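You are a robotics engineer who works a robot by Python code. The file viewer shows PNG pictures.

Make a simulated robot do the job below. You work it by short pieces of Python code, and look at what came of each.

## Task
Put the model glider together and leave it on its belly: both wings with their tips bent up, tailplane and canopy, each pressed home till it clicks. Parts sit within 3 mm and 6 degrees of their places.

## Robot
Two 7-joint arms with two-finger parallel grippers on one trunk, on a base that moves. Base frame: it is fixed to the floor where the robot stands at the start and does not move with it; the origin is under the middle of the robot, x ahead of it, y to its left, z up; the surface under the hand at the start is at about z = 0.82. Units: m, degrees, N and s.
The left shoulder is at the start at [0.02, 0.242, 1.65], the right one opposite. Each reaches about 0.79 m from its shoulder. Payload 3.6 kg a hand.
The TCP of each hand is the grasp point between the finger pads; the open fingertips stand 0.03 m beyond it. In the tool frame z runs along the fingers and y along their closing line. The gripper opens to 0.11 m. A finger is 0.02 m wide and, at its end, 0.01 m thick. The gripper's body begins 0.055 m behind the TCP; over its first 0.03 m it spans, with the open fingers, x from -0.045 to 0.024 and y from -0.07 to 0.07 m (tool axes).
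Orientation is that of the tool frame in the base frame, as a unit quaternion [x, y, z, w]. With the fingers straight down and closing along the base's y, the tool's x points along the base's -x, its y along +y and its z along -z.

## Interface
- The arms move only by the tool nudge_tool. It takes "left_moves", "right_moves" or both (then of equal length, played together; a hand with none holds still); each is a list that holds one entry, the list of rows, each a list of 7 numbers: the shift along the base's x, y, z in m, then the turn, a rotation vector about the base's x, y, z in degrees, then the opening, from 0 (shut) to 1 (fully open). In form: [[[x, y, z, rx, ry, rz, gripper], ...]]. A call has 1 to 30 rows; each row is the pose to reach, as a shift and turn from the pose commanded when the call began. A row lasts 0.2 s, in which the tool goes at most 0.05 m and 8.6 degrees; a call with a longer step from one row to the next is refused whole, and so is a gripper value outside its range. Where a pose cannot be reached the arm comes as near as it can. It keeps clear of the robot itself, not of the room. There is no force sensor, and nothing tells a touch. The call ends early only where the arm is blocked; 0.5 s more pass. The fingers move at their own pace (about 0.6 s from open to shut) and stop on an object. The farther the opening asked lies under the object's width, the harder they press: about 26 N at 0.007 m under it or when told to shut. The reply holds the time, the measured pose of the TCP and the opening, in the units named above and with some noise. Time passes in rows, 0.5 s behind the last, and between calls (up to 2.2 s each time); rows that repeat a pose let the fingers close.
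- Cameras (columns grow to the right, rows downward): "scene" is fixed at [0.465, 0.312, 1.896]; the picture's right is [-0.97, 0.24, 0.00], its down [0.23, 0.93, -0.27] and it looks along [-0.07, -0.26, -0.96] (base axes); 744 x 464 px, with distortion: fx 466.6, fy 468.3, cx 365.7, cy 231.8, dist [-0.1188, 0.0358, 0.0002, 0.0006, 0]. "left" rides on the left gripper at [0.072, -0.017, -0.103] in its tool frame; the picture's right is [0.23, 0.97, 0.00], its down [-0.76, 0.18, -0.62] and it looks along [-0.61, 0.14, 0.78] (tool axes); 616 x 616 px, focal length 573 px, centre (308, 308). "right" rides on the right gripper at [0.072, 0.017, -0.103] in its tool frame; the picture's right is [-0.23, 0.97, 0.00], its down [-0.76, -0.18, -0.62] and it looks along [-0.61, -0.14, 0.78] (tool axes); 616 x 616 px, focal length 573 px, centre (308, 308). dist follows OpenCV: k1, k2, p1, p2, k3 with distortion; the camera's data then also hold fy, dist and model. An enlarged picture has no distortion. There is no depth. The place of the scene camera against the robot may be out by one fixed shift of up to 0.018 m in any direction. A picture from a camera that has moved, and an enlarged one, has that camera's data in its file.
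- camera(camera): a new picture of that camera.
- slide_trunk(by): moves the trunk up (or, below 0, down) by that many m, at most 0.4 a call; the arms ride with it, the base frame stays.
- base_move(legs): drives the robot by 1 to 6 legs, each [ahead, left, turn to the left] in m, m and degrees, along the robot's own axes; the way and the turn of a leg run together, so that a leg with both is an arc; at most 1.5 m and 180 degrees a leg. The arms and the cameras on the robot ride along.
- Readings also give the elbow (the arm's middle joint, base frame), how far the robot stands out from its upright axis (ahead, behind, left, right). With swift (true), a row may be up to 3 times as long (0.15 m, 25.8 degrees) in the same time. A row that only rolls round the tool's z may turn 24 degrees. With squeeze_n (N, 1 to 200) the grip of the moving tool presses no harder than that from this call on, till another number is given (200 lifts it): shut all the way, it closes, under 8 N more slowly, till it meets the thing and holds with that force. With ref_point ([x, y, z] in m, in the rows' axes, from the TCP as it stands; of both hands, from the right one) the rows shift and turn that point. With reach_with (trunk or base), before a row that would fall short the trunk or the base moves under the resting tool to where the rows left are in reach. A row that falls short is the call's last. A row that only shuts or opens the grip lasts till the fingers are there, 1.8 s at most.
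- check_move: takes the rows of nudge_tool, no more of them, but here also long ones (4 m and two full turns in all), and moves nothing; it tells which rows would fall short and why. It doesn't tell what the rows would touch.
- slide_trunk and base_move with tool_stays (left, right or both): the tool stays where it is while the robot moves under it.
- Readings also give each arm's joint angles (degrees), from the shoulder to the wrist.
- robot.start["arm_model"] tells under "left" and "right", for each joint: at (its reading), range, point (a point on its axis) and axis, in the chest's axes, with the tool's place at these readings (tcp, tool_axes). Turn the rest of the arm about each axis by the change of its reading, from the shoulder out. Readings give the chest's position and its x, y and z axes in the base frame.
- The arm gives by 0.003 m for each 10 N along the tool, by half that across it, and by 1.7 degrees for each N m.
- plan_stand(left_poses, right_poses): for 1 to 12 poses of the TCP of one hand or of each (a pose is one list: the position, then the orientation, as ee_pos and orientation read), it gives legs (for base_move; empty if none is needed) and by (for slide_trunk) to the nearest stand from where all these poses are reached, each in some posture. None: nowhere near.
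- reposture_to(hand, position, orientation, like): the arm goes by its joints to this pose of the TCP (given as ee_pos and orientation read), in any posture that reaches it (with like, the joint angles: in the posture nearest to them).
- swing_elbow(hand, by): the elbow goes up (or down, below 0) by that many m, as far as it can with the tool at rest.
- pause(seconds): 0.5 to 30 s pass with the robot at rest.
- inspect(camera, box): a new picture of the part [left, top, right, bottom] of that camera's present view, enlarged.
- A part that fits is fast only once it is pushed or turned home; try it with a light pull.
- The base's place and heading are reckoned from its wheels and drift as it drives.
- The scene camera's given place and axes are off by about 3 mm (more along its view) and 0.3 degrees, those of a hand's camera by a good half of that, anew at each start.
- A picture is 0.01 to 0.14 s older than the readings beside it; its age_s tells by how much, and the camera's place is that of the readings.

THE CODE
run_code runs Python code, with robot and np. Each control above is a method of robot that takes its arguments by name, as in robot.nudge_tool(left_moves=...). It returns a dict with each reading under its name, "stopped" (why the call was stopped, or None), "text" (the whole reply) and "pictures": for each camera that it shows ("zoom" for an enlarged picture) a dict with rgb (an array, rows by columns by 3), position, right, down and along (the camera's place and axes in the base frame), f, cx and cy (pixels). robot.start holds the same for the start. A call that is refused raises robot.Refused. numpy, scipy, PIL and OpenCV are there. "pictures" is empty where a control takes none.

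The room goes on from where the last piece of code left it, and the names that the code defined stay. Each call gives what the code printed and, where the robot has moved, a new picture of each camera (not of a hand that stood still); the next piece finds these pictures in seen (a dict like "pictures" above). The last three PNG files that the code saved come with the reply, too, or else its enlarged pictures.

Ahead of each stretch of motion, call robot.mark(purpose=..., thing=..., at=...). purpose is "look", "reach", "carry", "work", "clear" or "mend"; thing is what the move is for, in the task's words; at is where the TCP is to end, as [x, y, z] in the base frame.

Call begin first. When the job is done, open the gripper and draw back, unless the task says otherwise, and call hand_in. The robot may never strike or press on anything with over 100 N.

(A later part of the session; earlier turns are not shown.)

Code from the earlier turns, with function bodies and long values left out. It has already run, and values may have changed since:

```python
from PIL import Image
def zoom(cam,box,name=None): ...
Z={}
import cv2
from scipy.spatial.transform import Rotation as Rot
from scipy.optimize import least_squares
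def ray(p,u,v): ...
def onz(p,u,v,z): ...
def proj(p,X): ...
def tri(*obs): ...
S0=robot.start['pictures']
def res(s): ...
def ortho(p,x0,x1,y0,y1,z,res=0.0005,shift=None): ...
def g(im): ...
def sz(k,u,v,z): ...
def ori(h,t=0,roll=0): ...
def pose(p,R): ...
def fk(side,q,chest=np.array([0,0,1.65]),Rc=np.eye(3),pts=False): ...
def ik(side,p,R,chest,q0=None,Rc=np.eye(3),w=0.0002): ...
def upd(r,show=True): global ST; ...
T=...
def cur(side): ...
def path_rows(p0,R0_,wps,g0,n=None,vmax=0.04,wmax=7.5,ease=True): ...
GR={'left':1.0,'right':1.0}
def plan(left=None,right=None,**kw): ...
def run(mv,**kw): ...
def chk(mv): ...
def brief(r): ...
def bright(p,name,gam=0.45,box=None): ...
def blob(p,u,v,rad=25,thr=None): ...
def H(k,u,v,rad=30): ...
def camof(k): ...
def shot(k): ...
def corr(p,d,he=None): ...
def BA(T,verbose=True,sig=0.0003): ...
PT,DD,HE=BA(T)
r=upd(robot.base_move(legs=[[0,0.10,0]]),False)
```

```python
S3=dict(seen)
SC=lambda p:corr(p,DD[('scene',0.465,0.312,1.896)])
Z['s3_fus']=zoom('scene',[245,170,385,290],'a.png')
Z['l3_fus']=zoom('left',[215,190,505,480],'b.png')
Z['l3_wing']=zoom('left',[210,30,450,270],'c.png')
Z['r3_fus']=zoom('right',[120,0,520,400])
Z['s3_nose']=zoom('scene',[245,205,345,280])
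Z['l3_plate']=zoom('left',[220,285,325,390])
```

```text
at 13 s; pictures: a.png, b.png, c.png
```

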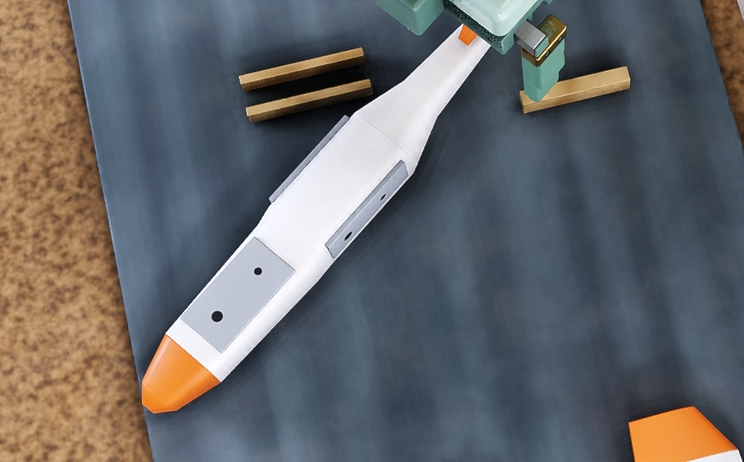

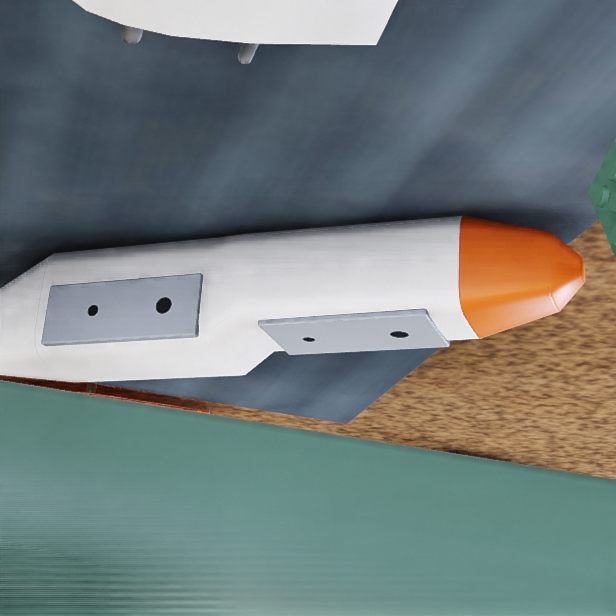

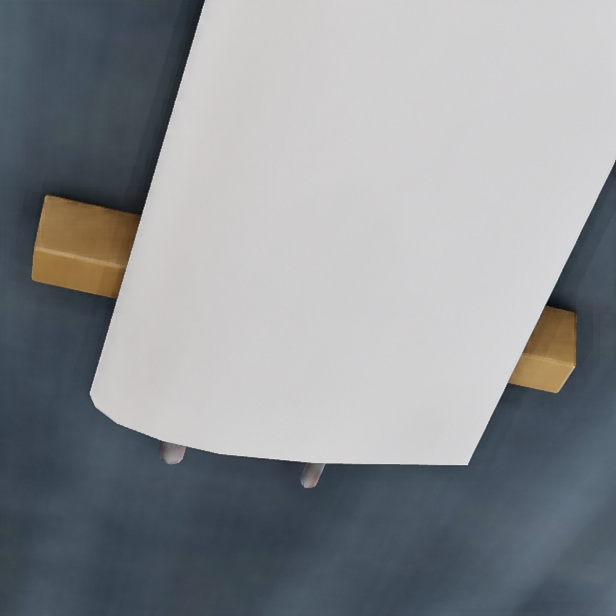

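```python
T['3 can small']=[H('s3_fus',258,271,10),H('l3_fus',308,339,12)]
T['3 can big']=[H('s3_fus',217,316,12),H('l3_fus',399,334,16)]
T['3 L big']=[H('s3_fus',348,236,7),H('l3_fus',163,305,16)]
T['3 L small']=[H('s3_fus',383,197,6),H('l3_fus',93,311,12)]
sc=SC(Z['s3_fus'])
for k,z in [('3 can small',0.8693),('3 can big',0.8692),('3 L big',0.8621),('3 L small',0.8621)]:
    a=T[k];X=onz(sc,a[0][1],a[0][2],z);c=corr(Z['l3_fus'],np.zeros(6),HE['left'])
    print(k,X,'left cam resid mm',(proj(c,X)[0]-a[1][1:])/c['f']*np.linalg.norm(X-c['position'])*1000)
cs=onz(sc,*T['3 can small'][0][1:],0.8693);cb=onz(sc,*T['3 can big'][0][1:],0.8693)
Z['r3_fin']=Z['r3_fus'];Image.fromarray(Z['r3_fus']['rgb']).save('a.png')
rc=corr(Z['r3_fus'],np.zeros(6),HE['right']);fb=onz(rc,*blob(Z['r3_fus'],161,103,45),0.9305)
print('fin big',fb,np.linalg.norm((fb-cb)[:2]),np.degrees(np.arctan2(*(cb-fb)[[1,0]])),np.degrees(np.arctan2(*(cb-cs)[[1,0]])))
lc=corr(Z['l3_wing'],np.zeros(6),HE['left']);print(onz(lc,468,464,0.8446),PT['A rootTE'])
d=np.abs(S3['scene']['rgb'].astype(int)-S0['scene']['rgb'].astype(int)).sum(2)
Image.fromarray(np.clip(d,0,255).astype(np.uint8)[90:430,150:500]).resize((1050,1020)).save('b.png')
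```

```text
3 can small [0.5763 0.0128 0.8693] left cam resid mm [-1.0237  1.4446]
3 can big [0.6051 0.0342 0.8692] left cam resid mm [-1.0789  1.4215]
3 L big [0.5198 0.002  0.8621] left cam resid mm [-1.1052  1.9391]
3 L small [ 0.494  -0.0171  0.8621] left cam resid mm [-1.2073  1.9181]
fin big [ 0.3987 -0.1167  0.9305] 0.2556820826695547 36.17171537839428 36.60158651199745
[0.5457 0.1795 0.8446] [0.545  0.1768 0.8446]
at 13 s; pictures: a.png, b.png
```

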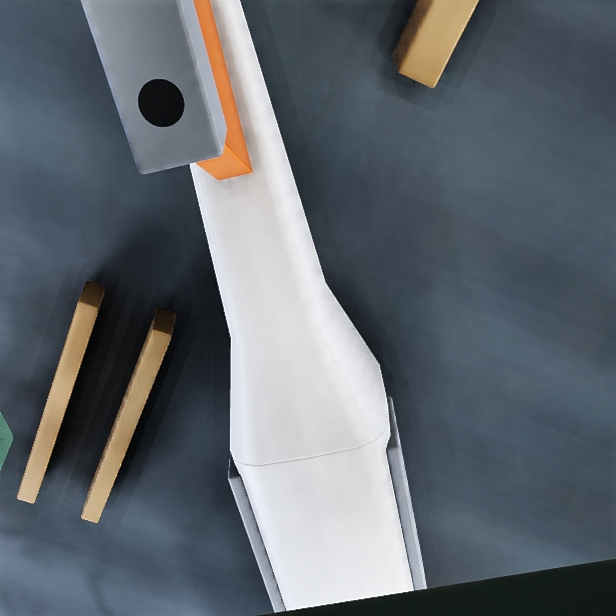

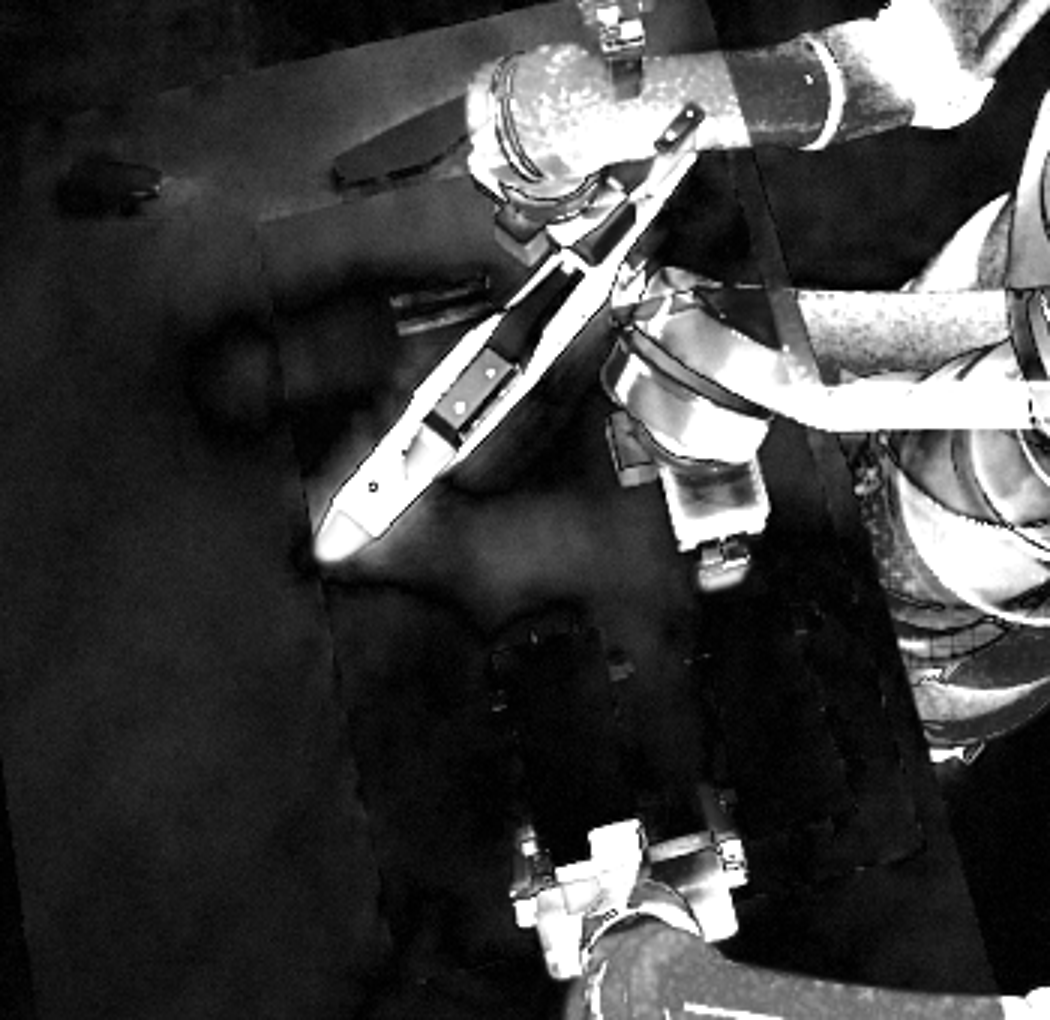

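```python
hd=36.5;u=np.array([np.cos(np.radians(hd)),np.sin(np.radians(hd)),0])
C=cs-0.0716*u;C[2]=0.879;C+=np.array([0.0005,0.001,0]);print(C)
mv=plan(right=[(C-0.02*u+[0,0,0.065],ori(hd),0.75),(C+[0,0,0.035],ori(hd),0.7),(C,ori(hd),0.7)],vmax=0.03)
robot.mark(purpose='reach',thing='fuselage',at=C.tolist())
if chk(mv): r=run(mv)
```

```text
[ 0.5192 -0.0288  0.879 ]
CHECK 7 every row is in reach
t 14.9 stopped None ["right joints allow a turn about the tool's z of: [170.0, -190.0]"]
left [0.4807 0.3304 0.973 ] h,t,roll [-89.9  28.2   0.1] gap 0.1101 q [36.9, 35.7, -36.0, 80.5, 103.1, -99.7, -38.0] elb [0.2036, 0.5085, 1.1472]
right [ 0.5198 -0.0276  0.8776] h,t,roll [36.7  0.1  0.2] gap 0.0771 q [40.8, -2.2, -24.8, 48.7, 45.8, -102.8, 15.3] elb [0.249, -0.1182, 1.1198]
chest [0.0161, 0.0992, 1.3478] base [0.0031, 0.0995, -0.0] out [0.579, 0.284, 0.486, 0.3]
at 15 s; pictures: scene, right
```

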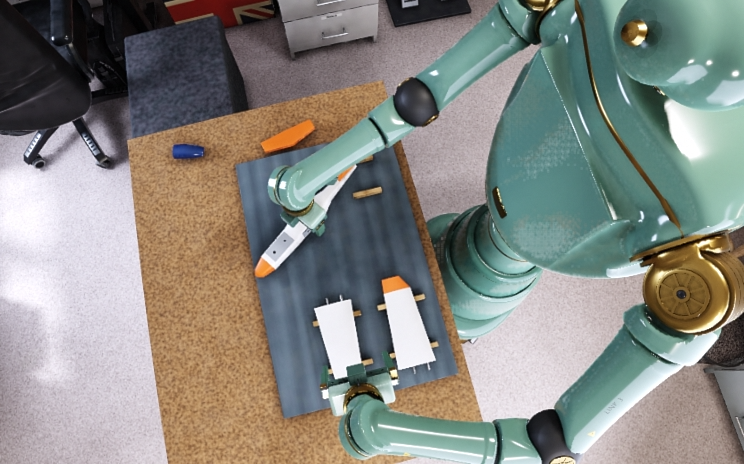

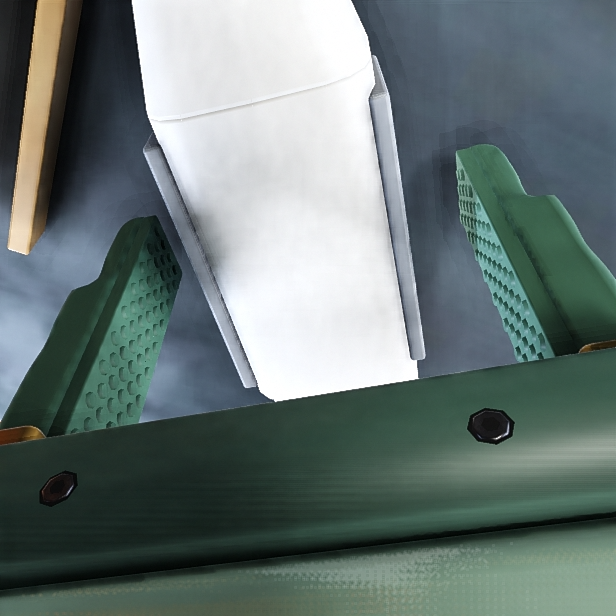

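```python
r=run({'right_moves':[[[0,0,0,0,0,0,0]]]})
p,R=cur('right');zg=p[2]
F=np.array([0.455,0.07,zg])
def hrot(dh): return Rot.from_euler('z',dh,degrees=True)*R
dh=180-hd
mv=plan(right=[(p+[0,0,0.045],hrot(3),0),((p+F)/2+[0,0,0.055],hrot(dh/2),0),(F+[0,0,0.04],hrot(dh-3),0),(F+[0,0,0.012],hrot(dh),0),(F+[0,0,0.0],hrot(dh),0)],vmax=0.025)
ok=chk(mv)
robot.mark(purpose='carry',thing='fuselage',at=F.tolist())
if ok and 0.044<r['right_finger_gap']<0.053: r=run(mv)
```

```text
t 15.9 stopped None ["right joints allow a turn about the tool's z of: [170.0, -190.0]"]
left [0.4804 0.3304 0.973 ] h,t,roll [-90.   28.2   0.2] gap 0.1101 q [36.9, 35.7, -36.0, 80.5, 103.1, -99.7, -38.0] elb [0.2036, 0.5085, 1.1472]
right [ 0.5195 -0.0274  0.878 ] h,t,roll [36.6  0.1  0.4] gap 0.0488 q [40.8, -2.2, -24.6, 48.7, 46.0, -102.9, 15.2] elb [0.2453, -0.1179, 1.1223]
chest [0.0155, 0.1005, 1.3483] base [0.0031, 0.0995, -0.0] out [0.579, 0.284, 0.486, 0.3]
CHECK 23 every row is in reach
t 21.0 stopped None ["right joints allow a turn about the tool's z of: [140.0, -70.0]"]
left [0.4805 0.3306 0.973 ] h,t,roll [-90.   28.2   0.2] gap 0.1101 q [36.9, 35.7, -36.0, 80.5, 103.1, -99.7, -38.0] elb [0.2036, 0.5085, 1.1472]
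right [0.4547 0.0684 0.8772] h,t,roll [179.8  -0.1  -0.1] gap 0.0486 q [40.0, 0.4, -53.0, 61.5, 62.4, -104.6, -102.6] elb [0.2396, -0.1235, 1.1114]
chest [0.0155, 0.1006, 1.3483] base [0.0031, 0.0995, -0.0] out [0.555, 0.284, 0.487, 0.308]
at 21 s; pictures: scene, right
```

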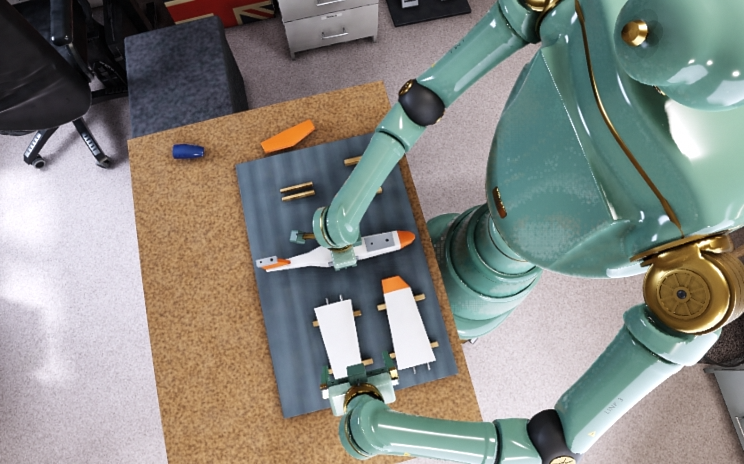

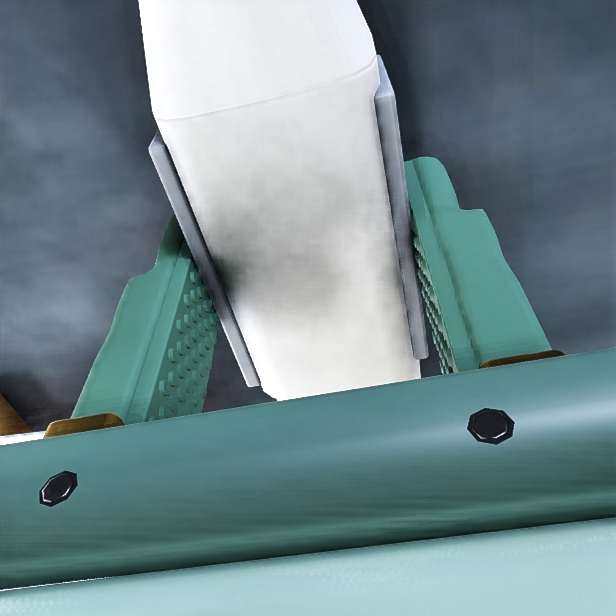

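```python
Z['s4_B']=zoom('scene',[345,262,475,385],'a.png')
c=SC(Z['s_wtip'])
bTE=onz(c,473,253,0.8446);bLE=onz(c,681,199,0.8467);print(bTE,bLE,onz(c,567,274,0.848),onz(c,646,253,0.848))
c2=SC(Z['s_wroot']);jLE=onz(c2,622,102,0.845);jTE=onz(c2,468,141,0.844);print(jLE,jTE)
print('A',onz(c,127,328,0.844),onz(c,279,288,0.845),PT['A rootLE'],PT['A rootTE'])
a=0.08/0.169
GB=(bTE+bLE)/2*(1-a)+(jLE+jTE)/2*a;GA=(PT['A rootLE']+PT['A rootTE'])/2*(1-a)+(onz(c,127,328,0.844)+onz(c,279,288,0.845))/2*a
print(GB,GA)
RB=ori(90,28);RA=ori(-90,28)
tz=lambda R:R.as_matrix()[:,2]
TB=GB-0.02*tz(RB);TA=GA-0.02*tz(RA)
p,R=cur('right')
robot.mark(purpose='clear',thing='fuselage',at=(p+[0,0,0.06]).tolist())
r=run({'right_moves':[[[0,0,0,0,0,0,0.7]]]})
p,R=cur('right')
mv=plan(right=[(p+[0,0,0.055],ori(180,0),0.72),(np.array([0.40,0.16,0.95]),ori(130,15),0.9),(TB-0.055*tz(RB),RB,0.92)],
        left=[(TA-0.135*tz(RA),RA,0.92)],vmax=0.035)
ok=chk(mv)
robot.mark(purpose='reach',thing='left wing',at=TB.tolist())
if ok:r=run(mv)
```

```text
[0.3955 0.3517 0.8446] [0.3108 0.3516 0.8467] [0.3621 0.368  0.848 ] [0.33   0.3678 0.848 ]
[0.323 0.182 0.845] [0.3847 0.1823 0.844 ]
A [0.5337 0.3465 0.844 ] [0.4726 0.3462 0.845 ] [0.4606 0.1767 0.8467] [0.545  0.1768 0.8446]
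[0.3535 0.2714 0.8451] [0.5029 0.2571 0.8451]
t 21.5 stopped None ["right joints allow a turn about the tool's z of: [140.0, -70.0]"]
left [0.4807 0.3305 0.9728] h,t,roll [-89.9  28.2   0.1] gap 0.1101 q [36.9, 35.7, -36.0, 80.5, 103.1, -99.7, -38.0] elb [0.2036, 0.5085, 1.1472]
right [0.4558 0.0683 0.8771] h,t,roll [179.9  -0.1  -0. ] gap 0.0769 q [40.1, 0.3, -53.0, 61.2, 62.3, -104.5, -102.7] elb [0.2395, -0.1212, 1.1099]
chest [0.0159, 0.1005, 1.3482] base [0.0031, 0.0995, -0.0] out [0.555, 0.284, 0.487, 0.307]
CHECK 16 every row is in reach
t 25.5 stopped None ["left joints allow a turn about the tool's z of: [130.0, -220.0]", "right joints allow a turn about the tool's z of: [0.0, -170.0]"]
left [0.5038 0.3303 0.9819] h,t,roll [-89.9  28.3  -0.2] gap 0.1019 q [41.3, 33.1, -36.6, 74.3, 104.1, -101.6, -39.2] elb [0.2237, 0.4979, 1.1518]
right [0.3518 0.2372 0.9121] h,t,roll [90.4 28.2 -0.4] gap 0.1015 q [24.3, -8.4, -50.4, 77.3, 55.9, -89.9, -13.4] elb [0.1649, -0.0761, 1.0682]
chest [0.0157, 0.1006, 1.348] base [0.0031, 0.0995, -0.0] out [0.569, 0.284, 0.473, 0.302]
at 25 s; pictures: scene, right, left, a.png
```

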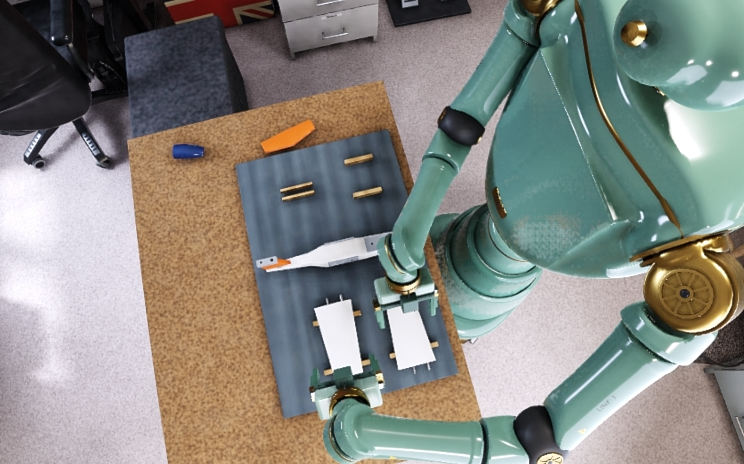

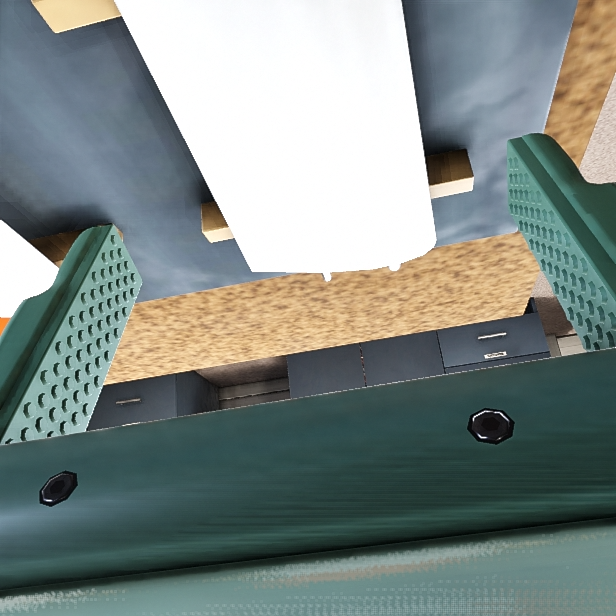

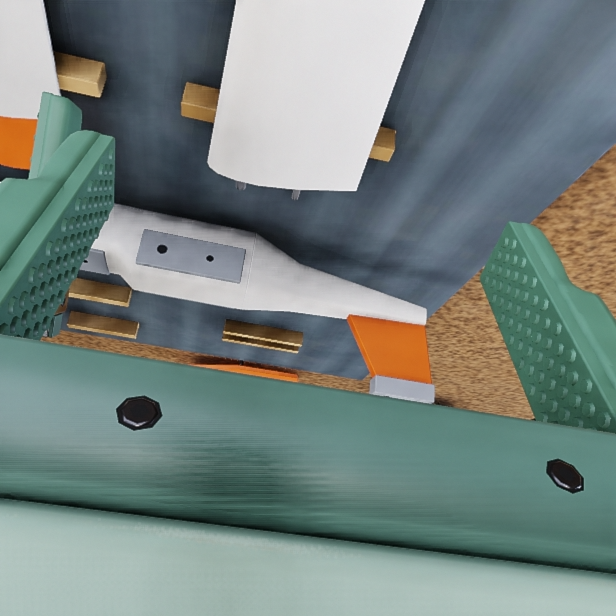

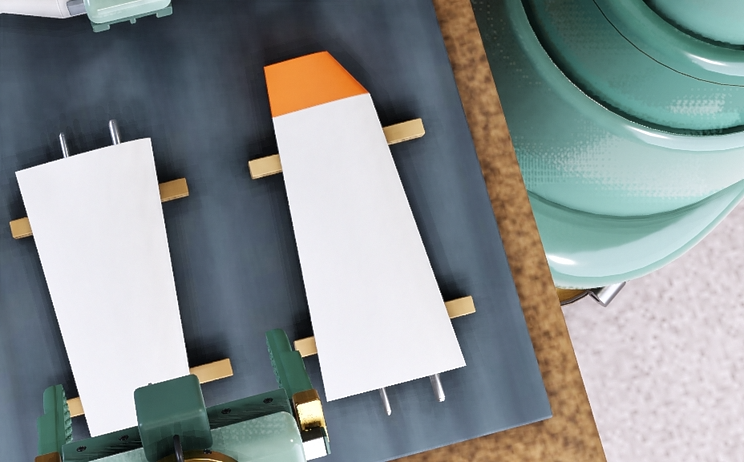

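```python
Z['r5_B']=zoom('right',[190,110,490,410],'a.png')
Z['l5_plate']=zoom('left',[125,185,265,325],'b.png')
Z['s5_fus']=zoom('scene',[250,205,400,298],'c.png')
Z['l5_A']=zoom('left',[170,20,410,260])
Z['l5_fin']=zoom('left',[325,285,455,415])
Z['s5_B']=zoom('scene',[380,325,450,385])
```

```text
at 25 s; pictures: a.png, b.png, c.png
```

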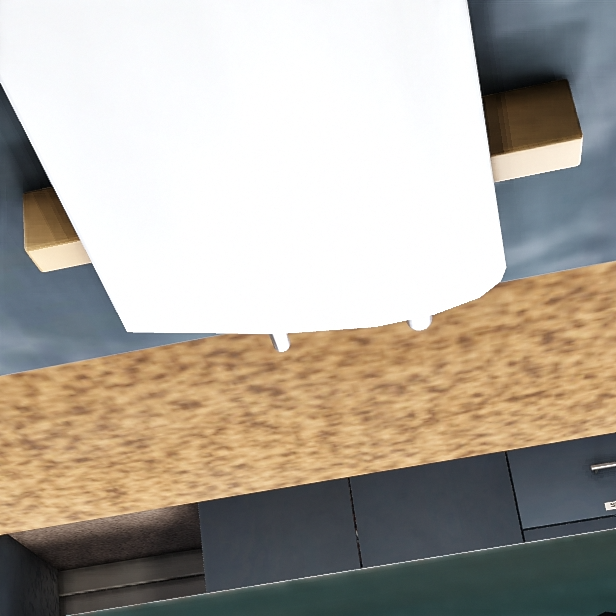

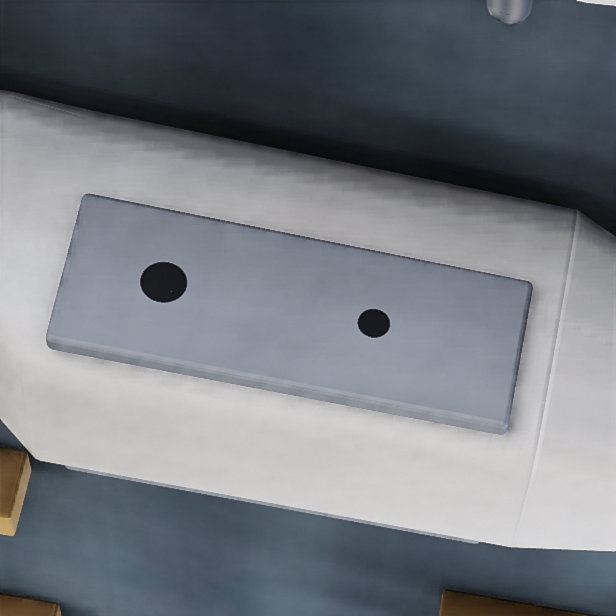

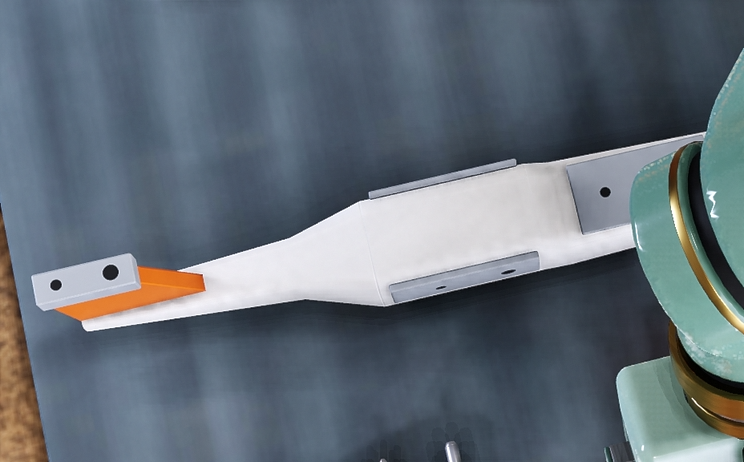

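```python
HC=lambda k:corr(Z[k],np.zeros(6),HE[camof(k)])
print('B TE',onz(HC('r5_B'),127,331,0.8446),bTE,'LE',onz(HC('r5_B'),506,266,0.8467),bLE)
c=SC(Z['s5_fus']);P=lambda u,v,z,r=10:onz(c,*blob(Z['s5_fus'],u,v,r),z)
f1=P(110,272,0.9305,14);f2=P(55,285,0.9305);c1=P(605,192,0.8693);w1=P(507,271,0.8621,8);w2=P(441,287,0.8621,6)
print(f1,f2,c1,w1,w2,np.degrees(np.arctan2(*(c1-f2)[[1,0]])))
c=HC('l5_plate')
for uv,w in (((163,282),w1),((373,323),w2)):
    b=blob(Z['l5_plate'],*uv,35);print(b,tri((c,)+b,(SC(Z['s5_fus']),)+tuple(proj(SC(Z['s5_fus']),w)[0])))
```

```text
B TE [0.3944 0.3567 0.8446] [0.3955 0.3517 0.8446] LE [0.3088 0.3552 0.8467] [0.3108 0.3516 0.8467]
[0.6049 0.0663 0.9305] [0.6288 0.0661 0.9305] [0.3845 0.0679 0.8693] [0.4366 0.0923 0.8621] [0.4684 0.092  0.8621] 179.57990066972505
(np.float64(163.17740863787375), np.float64(281.7375415282392)) (array([0.437 , 0.0919, 0.8603]), array([0.0004, 0.0004]))
(np.float64(373.4357923497268), np.float64(322.84289617486337)) (array([0.469 , 0.0915, 0.8602]), array([0.0005, 0.0005]))
at 25 s; pictures: none, as the robot has not moved
```

```python
off=np.array([-0.001,0.003,0])
mv=plan(right=[(TB+off,RB,0.88)],vmax=0.025)
robot.mark(purpose='reach',thing='left wing',at=(TB+off).tolist())
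if chk(mv): r=run(mv)
Z['r6_open']=zoom('right',[0,0,616,616]);Z['r6_B']=zoom('right',[190,210,490,410],'a.png')
```

```text
CHECK 4 every row is in reach
t 26.7 stopped None ["right joints allow a turn about the tool's z of: [0.0, -160.0]"]
left [0.504  0.3302 0.9818] h,t,roll [-89.9  28.3  -0.2] gap 0.1019 q [41.3, 33.1, -36.6, 74.4, 104.1, -101.6, -39.2] elb [0.2237, 0.4979, 1.1518]
right [0.3537 0.2653 0.8621] h,t,roll [89.8 27.9  0.5] gap 0.0973 q [31.6, -11.0, -61.6, 59.3, 57.4, -71.3, -17.9] elb [0.1968, -0.0588, 1.091]
chest [0.0156, 0.0988, 1.348] base [0.0031, 0.0995, -0.0] out [0.569, 0.284, 0.473, 0.304]
at 27 s; pictures: scene, right, a.png
```

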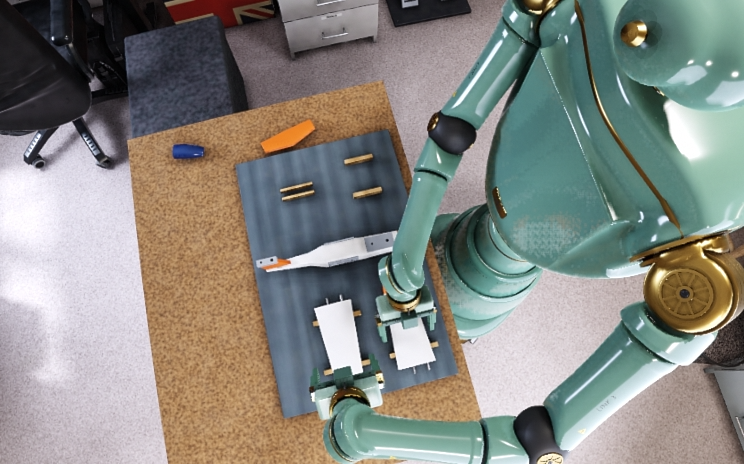

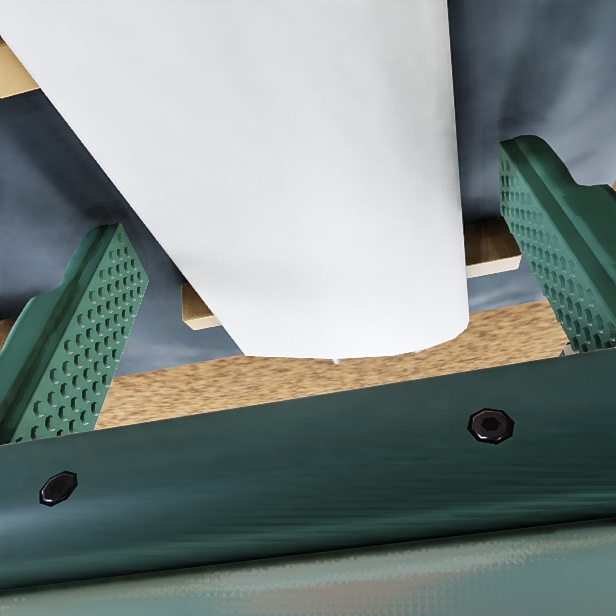

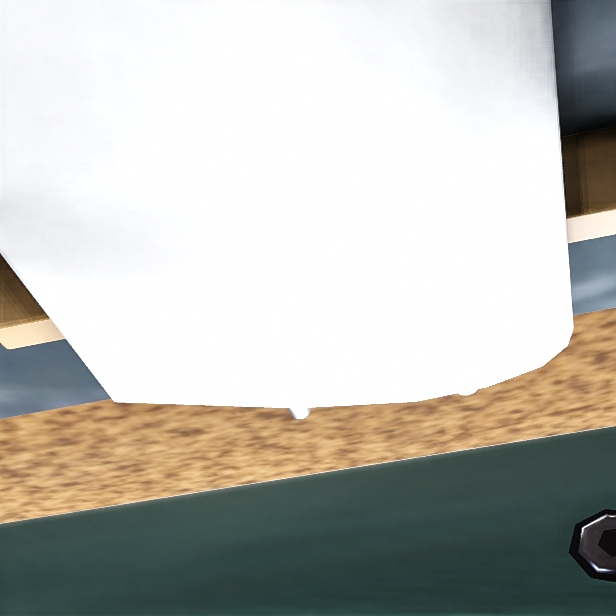

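```python
r=run({'right_moves':[[[0,0,0,0,0,0,0]]]})
Z['r7_all']=zoom('right',[0,0,616,616]);Z['r7_B']=zoom('right',[190,210,490,410],'a.png');Z['s7_B']=zoom('scene',[360,290,470,385],'b.png')
```

```text
t 27.6 stopped None ["right joints allow a turn about the tool's z of: [0.0, -160.0]"]
left [0.5037 0.3303 0.9819] h,t,roll [-89.9  28.3  -0.2] gap 0.1019 q [41.3, 33.1, -36.6, 74.4, 104.1, -101.6, -39.2] elb [0.2237, 0.4979, 1.1518]
right [0.3535 0.2663 0.8638] h,t,roll [89.7 28.   0.6] gap 0.0746 q [31.6, -11.1, -61.5, 59.0, 57.5, -71.2, -18.0] elb [0.191, -0.0574, 1.0925]
chest [0.0153, 0.0989, 1.348] base [0.0031, 0.0995, -0.0] out [0.569, 0.284, 0.474, 0.304]
at 28 s; pictures: scene, right, a.png, b.png
```

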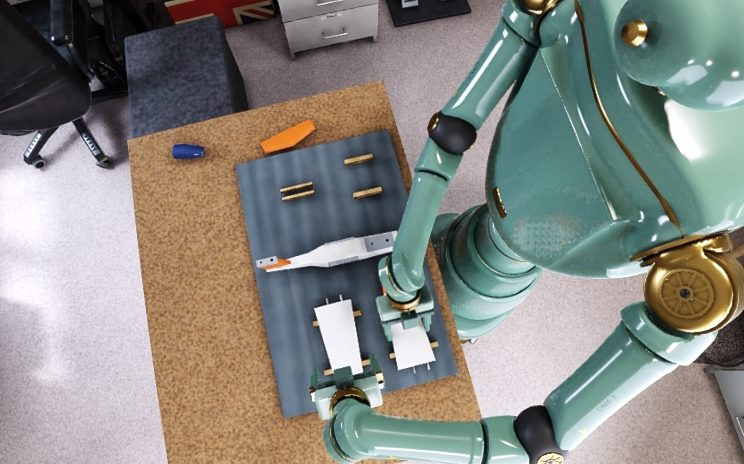

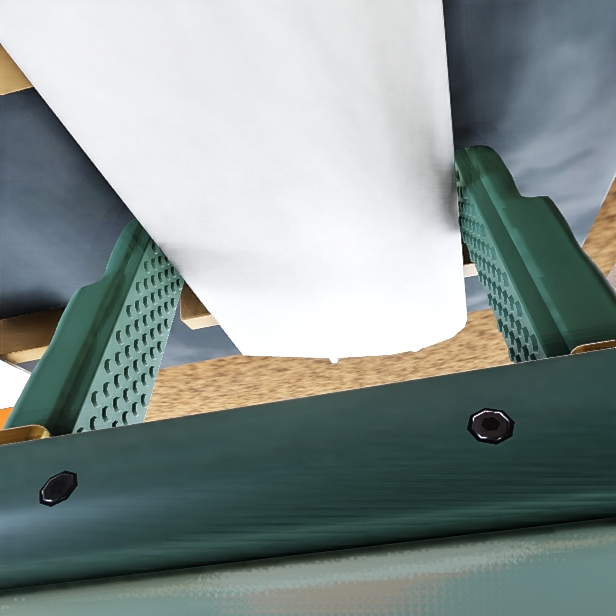

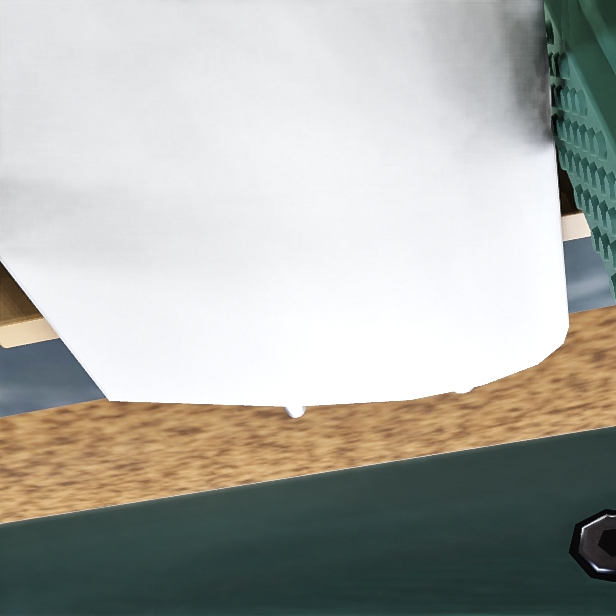

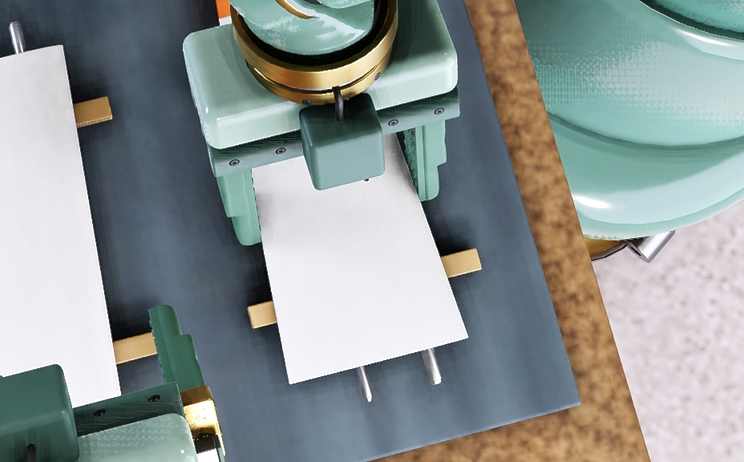

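```python
print('A TE by left cam',onz(corr(S3['left'],np.zeros(6),HE['left']),392,211,0.8446),onz(corr(seen['left'] if 'left' in seen else robot.camera(camera='left')['pictures']['left'],np.zeros(6),HE['left']),357,190,0.8446),PT['A rootTE'])
p,R=cur('right');p=np.array([0.3536,0.2658,0.863]);pickB=(p.copy(),R)
D=np.array([0.1066,-0.3373,0.0145]);Rt=Rot.from_euler('z',-0.4,degrees=True)*R
rows=path_rows(*cur('right'),[(p+[0,-0.005,0.04],R,0),(p+[0.02,-0.06,0.065],R,0),(p+D+[0,0.03,0.05],Rt,0),(p+D+[0,-0.002,0.035],Rt,0),(p+D,Rt,0)],0,vmax=0.03)
n=len(rows);offA=np.array([0.0,0.003,0])
lr=path_rows(*cur('left'),[(TA+offA,RA,0.88)],GR['left'],vmax=0.025)
lr=[[0,0,0,0,0,0,GR['left']]]*(n-len(lr))+lr
mv={'right_moves':[rows],'left_moves':[lr]}
robot.mark(purpose='carry',thing='left wing',at=(p+D).tolist())
if chk(mv): r=run(mv)
```

```text
A TE by left cam [0.5456 0.1793 0.8446] [0.5463 0.1799 0.8446] [0.545  0.1768 0.8446]
CHECK 16 every row is in reach
t 31.3 stopped None ["left joints allow a turn about the tool's z of: [110.0, -230.0]", "right joints allow a turn about the tool's z of: [220.0, -120.0]"]
left [0.5009 0.2688 0.8637] h,t,roll [-90.2  27.7  -0.2] gap 0.0974 q [38.8, 18.5, -39.0, 53.4, 88.1, -84.5, -56.2] elb [0.233, 0.4225, 1.1189]
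right [ 0.4588 -0.0731  0.8761] h,t,roll [89.4 27.9  0.2] gap 0.0746 q [32.0, 26.6, -41.7, 71.4, 89.8, -84.1, -46.4] elb [0.1976, -0.2639, 1.1076]
chest [0.0154, 0.0987, 1.348] base [0.0031, 0.0995, -0.0] out [0.565, 0.284, 0.397, 0.442]
at 31 s; pictures: scene, right, left
```

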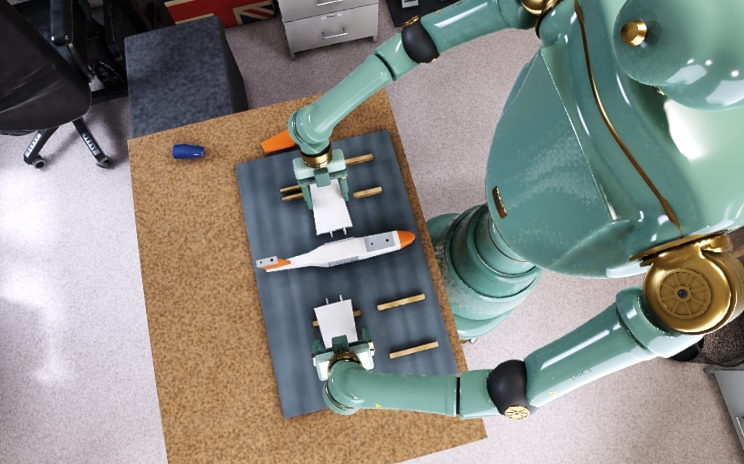

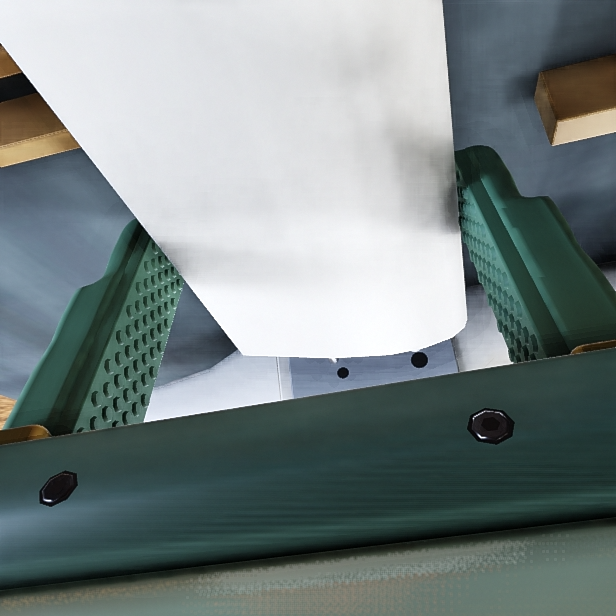

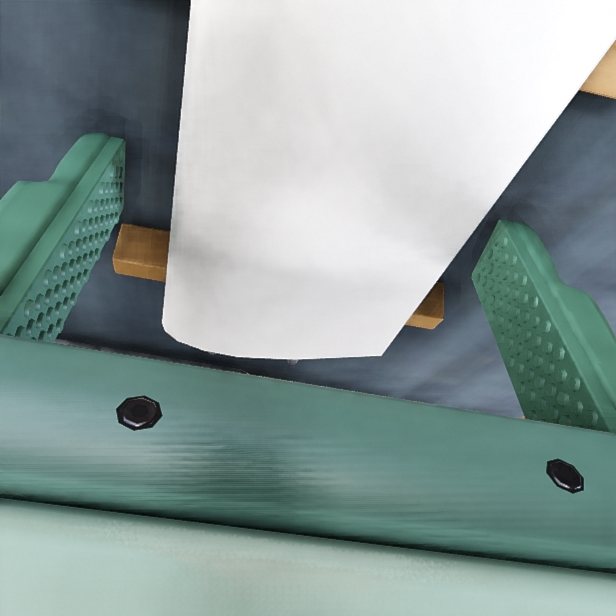

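```python
Z['l8_A']=zoom('left',[130,210,430,410])
robot.mark(purpose='reach',thing='right wing',at=(TA+offA).tolist())
r=run({'left_moves':[[[0,0,0,0,0,0,0]]]})
Z['l9_A']=zoom('left',[130,210,430,410],'a.png');Z['s9_A']=zoom('scene',[300,280,380,330],'b.png')
```

```text
t 32.5 stopped None ["left joints allow a turn about the tool's z of: [110.0, -230.0]"]
left [0.5009 0.2693 0.8634] h,t,roll [-90.3  27.7   0.2] gap 0.0738 q [38.5, 18.6, -38.9, 53.7, 88.0, -84.2, -56.3] elb [0.2324, 0.4214, 1.1171]
right [ 0.4588 -0.072   0.8751] h,t,roll [89.4 27.9  0.2] gap 0.0746 q [31.9, 26.7, -41.8, 71.6, 89.8, -84.2, -46.2] elb [0.1976, -0.2639, 1.1076]
chest [0.0155, 0.0987, 1.348] base [0.0031, 0.0995, -0.0] out [0.558, 0.284, 0.398, 0.442]
at 33 s; pictures: scene, left, a.png, b.png
```

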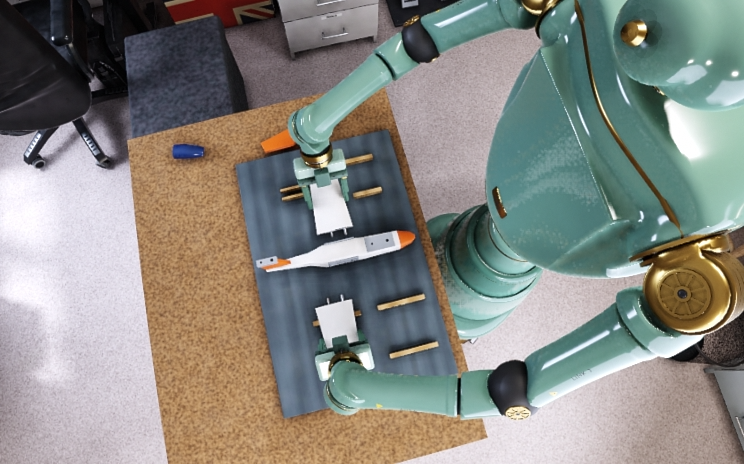

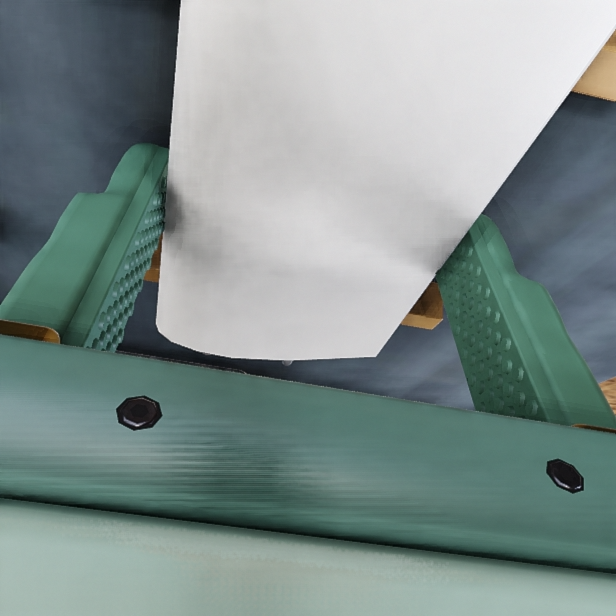

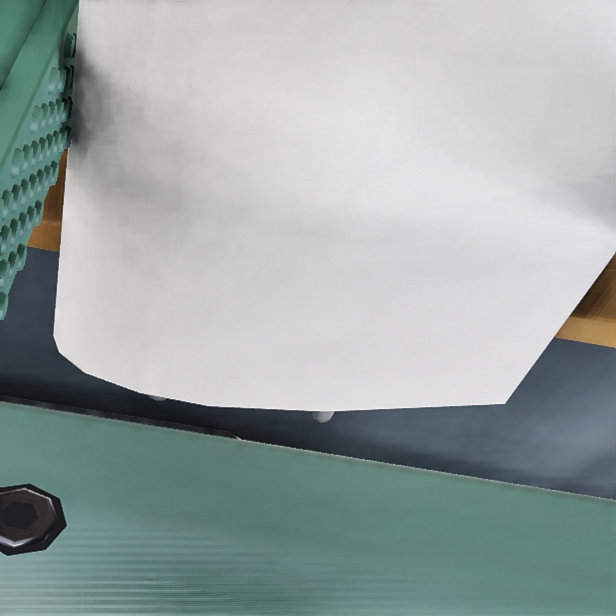

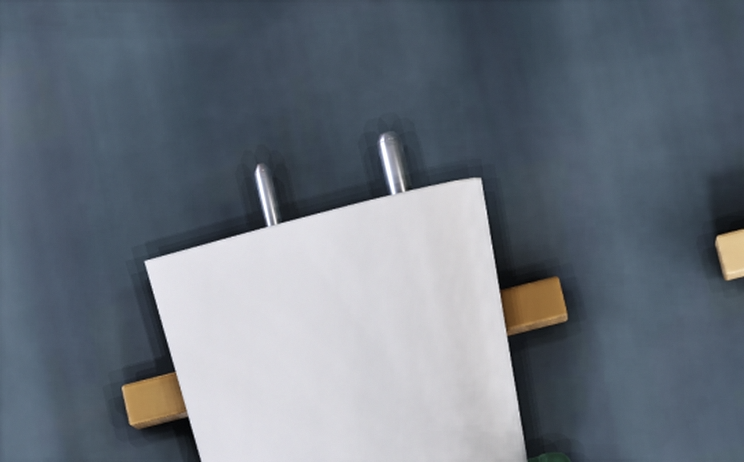

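```python
c=SC(Z['s9_A']);big=onz(c,387,132,0.848);sm=onz(c,260,164,0.848);print(big,sm,onz(c,398,192,0.848),onz(c,272,225,0.848),onz(c,481,178,0.8467),onz(c,146,261,0.8446))
D=np.array([(w1[0]+w2[0])/2-(big[0]+sm[0])/2,w1[1]+0.012-big[1],0.0143]);print(D)
p,R=cur('left');Rt=Rot.from_euler('z',-0.3,degrees=True)*R
mv=plan(left=[(p+[0,0,0.018],R,0),(p+D*[0.8,0.7,0]+[0,0,0.02],Rt,0),(p+D,Rt,0)],vmax=0.02)
robot.mark(purpose='carry',thing='right wing',at=(p+D).tolist())
if chk(mv): r=run(mv)
Z['l10']=zoom('left',[130,260,430,410],'a.png');Z['r10']=zoom('right',[190,260,490,410],'b.png');Z['s10']=zoom('scene',[295,215,395,290],'c.png')
```

```text
[0.4782 0.1607 0.848 ] [0.5103 0.1609 0.848 ] [0.4789 0.1757 0.848 ] [0.5107 0.1762 0.848 ] [0.4583 0.1771 0.8467] [0.5428 0.1769 0.8446]
[-0.0417 -0.0564  0.0143]
CHECK 6 every row is in reach
t 34.1 stopped None ["left joints allow a turn about the tool's z of: [130.0, -210.0]"]
left [0.4575 0.2118 0.8786] h,t,roll [-90.3  27.6   0.3] gap 0.0738 q [32.3, 20.2, -42.7, 72.3, 83.5, -84.9, -40.6] elb [0.2008, 0.4304, 1.0978]
right [ 0.4588 -0.0719  0.8751] h,t,roll [89.4 27.9  0.2] gap 0.0746 q [31.9, 26.7, -41.8, 71.6, 89.8, -84.2, -46.2] elb [0.1976, -0.2639, 1.1076]
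chest [0.0154, 0.0987, 1.348] base [0.0031, 0.0995, -0.0] out [0.517, 0.284, 0.409, 0.442]
at 34 s; pictures: scene, left, a.png, b.png, c.png
```

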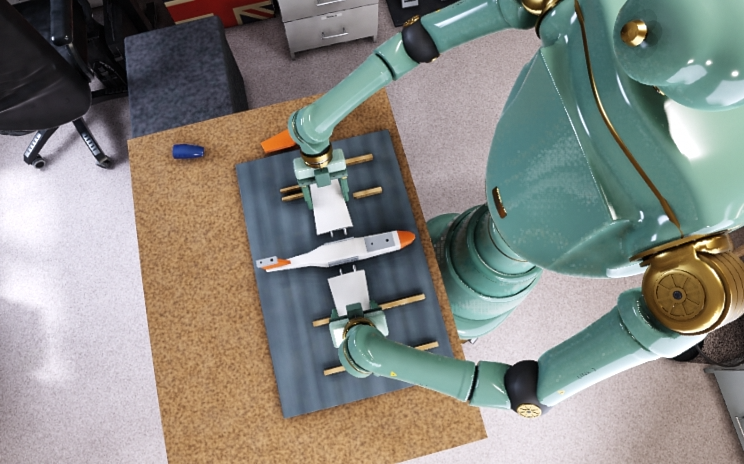

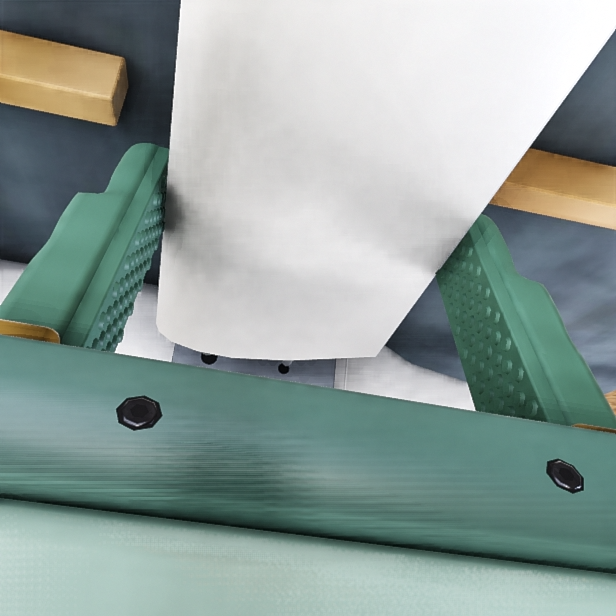

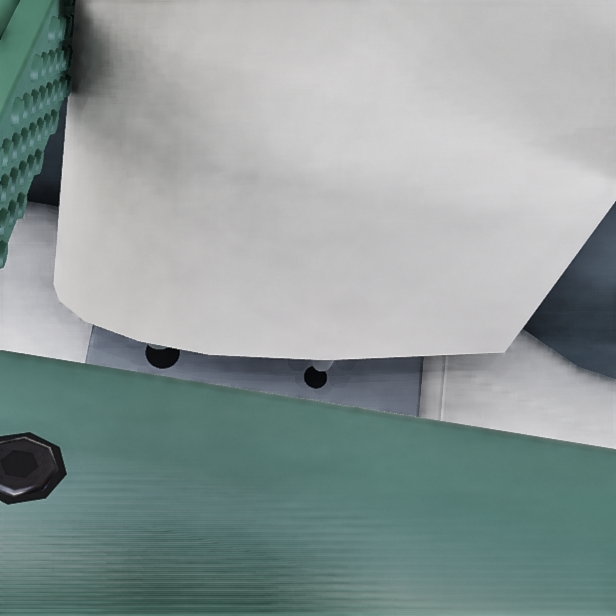

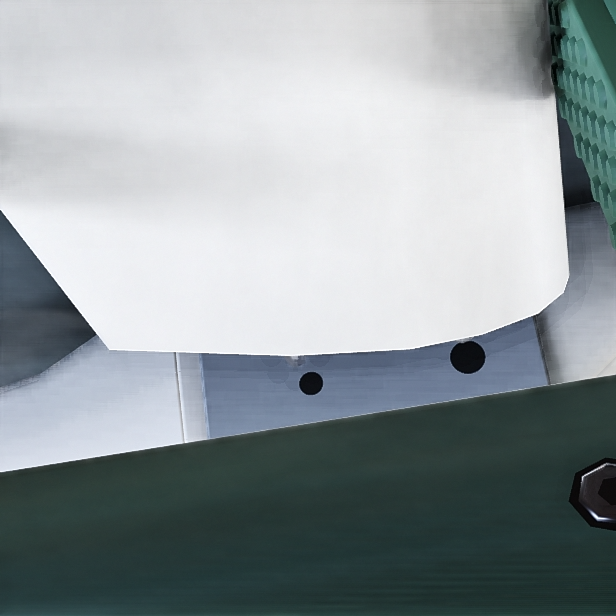

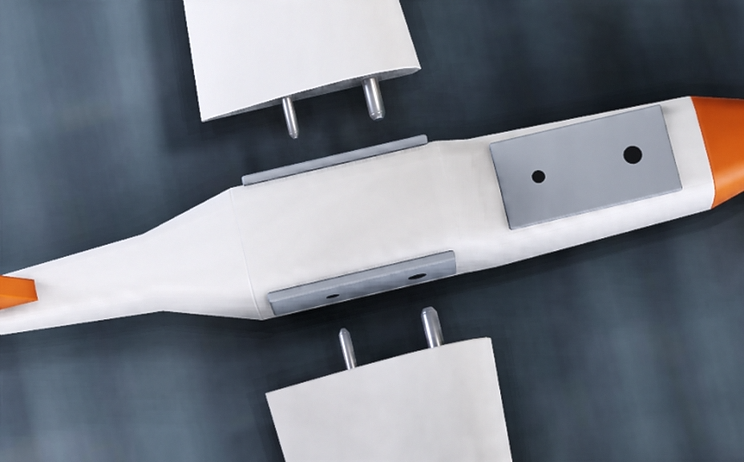

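```python
def up(p,box,f,name,gam=1.0,grid=10):
    im=cv2.resize(p['rgb'][box[1]:box[3],box[0]:box[2]],None,fx=f,fy=f,interpolation=cv2.INTER_CUBIC)
    im=np.ascontiguousarray((255*(im/255.)**gam).astype(np.uint8))
    if grid:
        for x in range((box[0]//grid+1)*grid,box[2],grid):
            X=int((x-box[0]+0.5)*f);cv2.line(im,(X,0),(X,6 if x%(5*grid) else 14),(255,0,0),1)
            if x%(5*grid)==0:cv2.putText(im,str(x),(X-14,28),0,0.45,(255,0,0),1)
        for y in range((box[1]//grid+1)*grid,box[3],grid):
            Y=int((y-box[1]+0.5)*f);cv2.line(im,(0,Y),(6 if y%(5*grid) else 14,Y),(255,0,0),1)
            if y%(5*grid)==0:cv2.putText(im,str(y),(16,Y+4),0,0.45,(255,0,0),1)
    Image.fromarray(im).save(name)
Z['l10z']=zoom('left',[195,310,300,415],'a.png');Z['r10z']=zoom('right',[325,310,430,415],'b.png');Z['s10z']=zoom('scene',[305,222,385,278],'c.png')
```

```text
at 34 s; pictures: a.png, b.png, c.png
```

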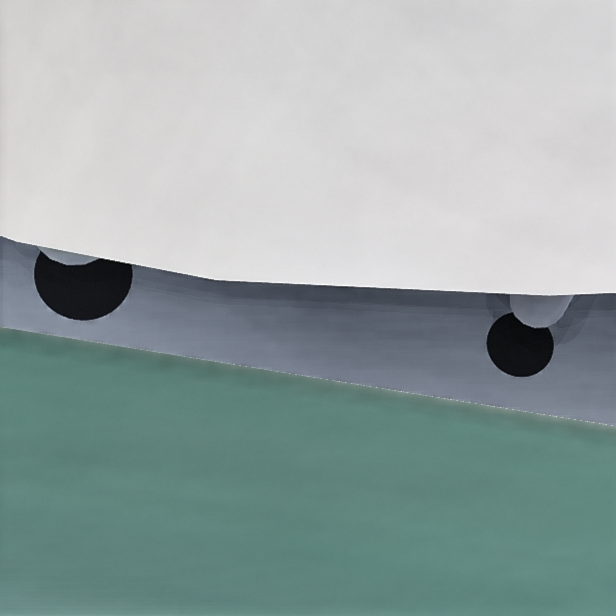

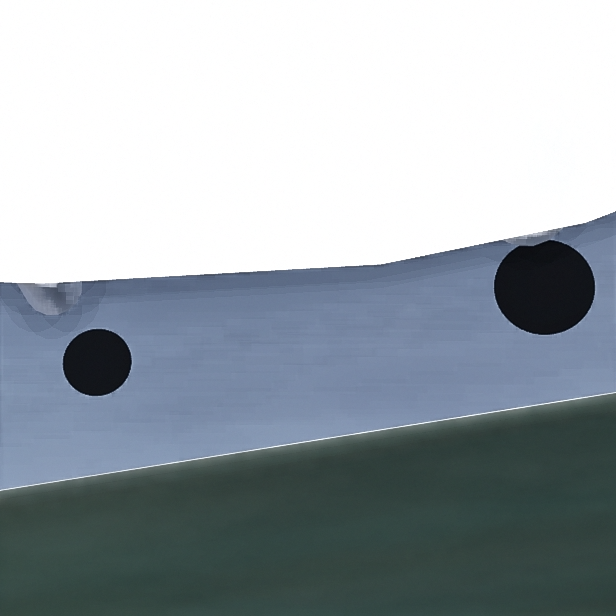

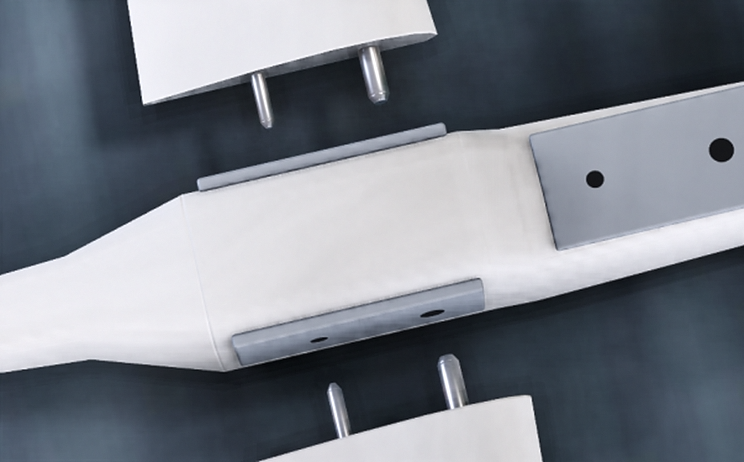

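```python
up(Z['s10z'],[230,50,430,150],5,'a.png');up(Z['s10z'],[295,290,495,450],5,'b.png')
```

```text
at 34 s; pictures: a.png, b.png
```

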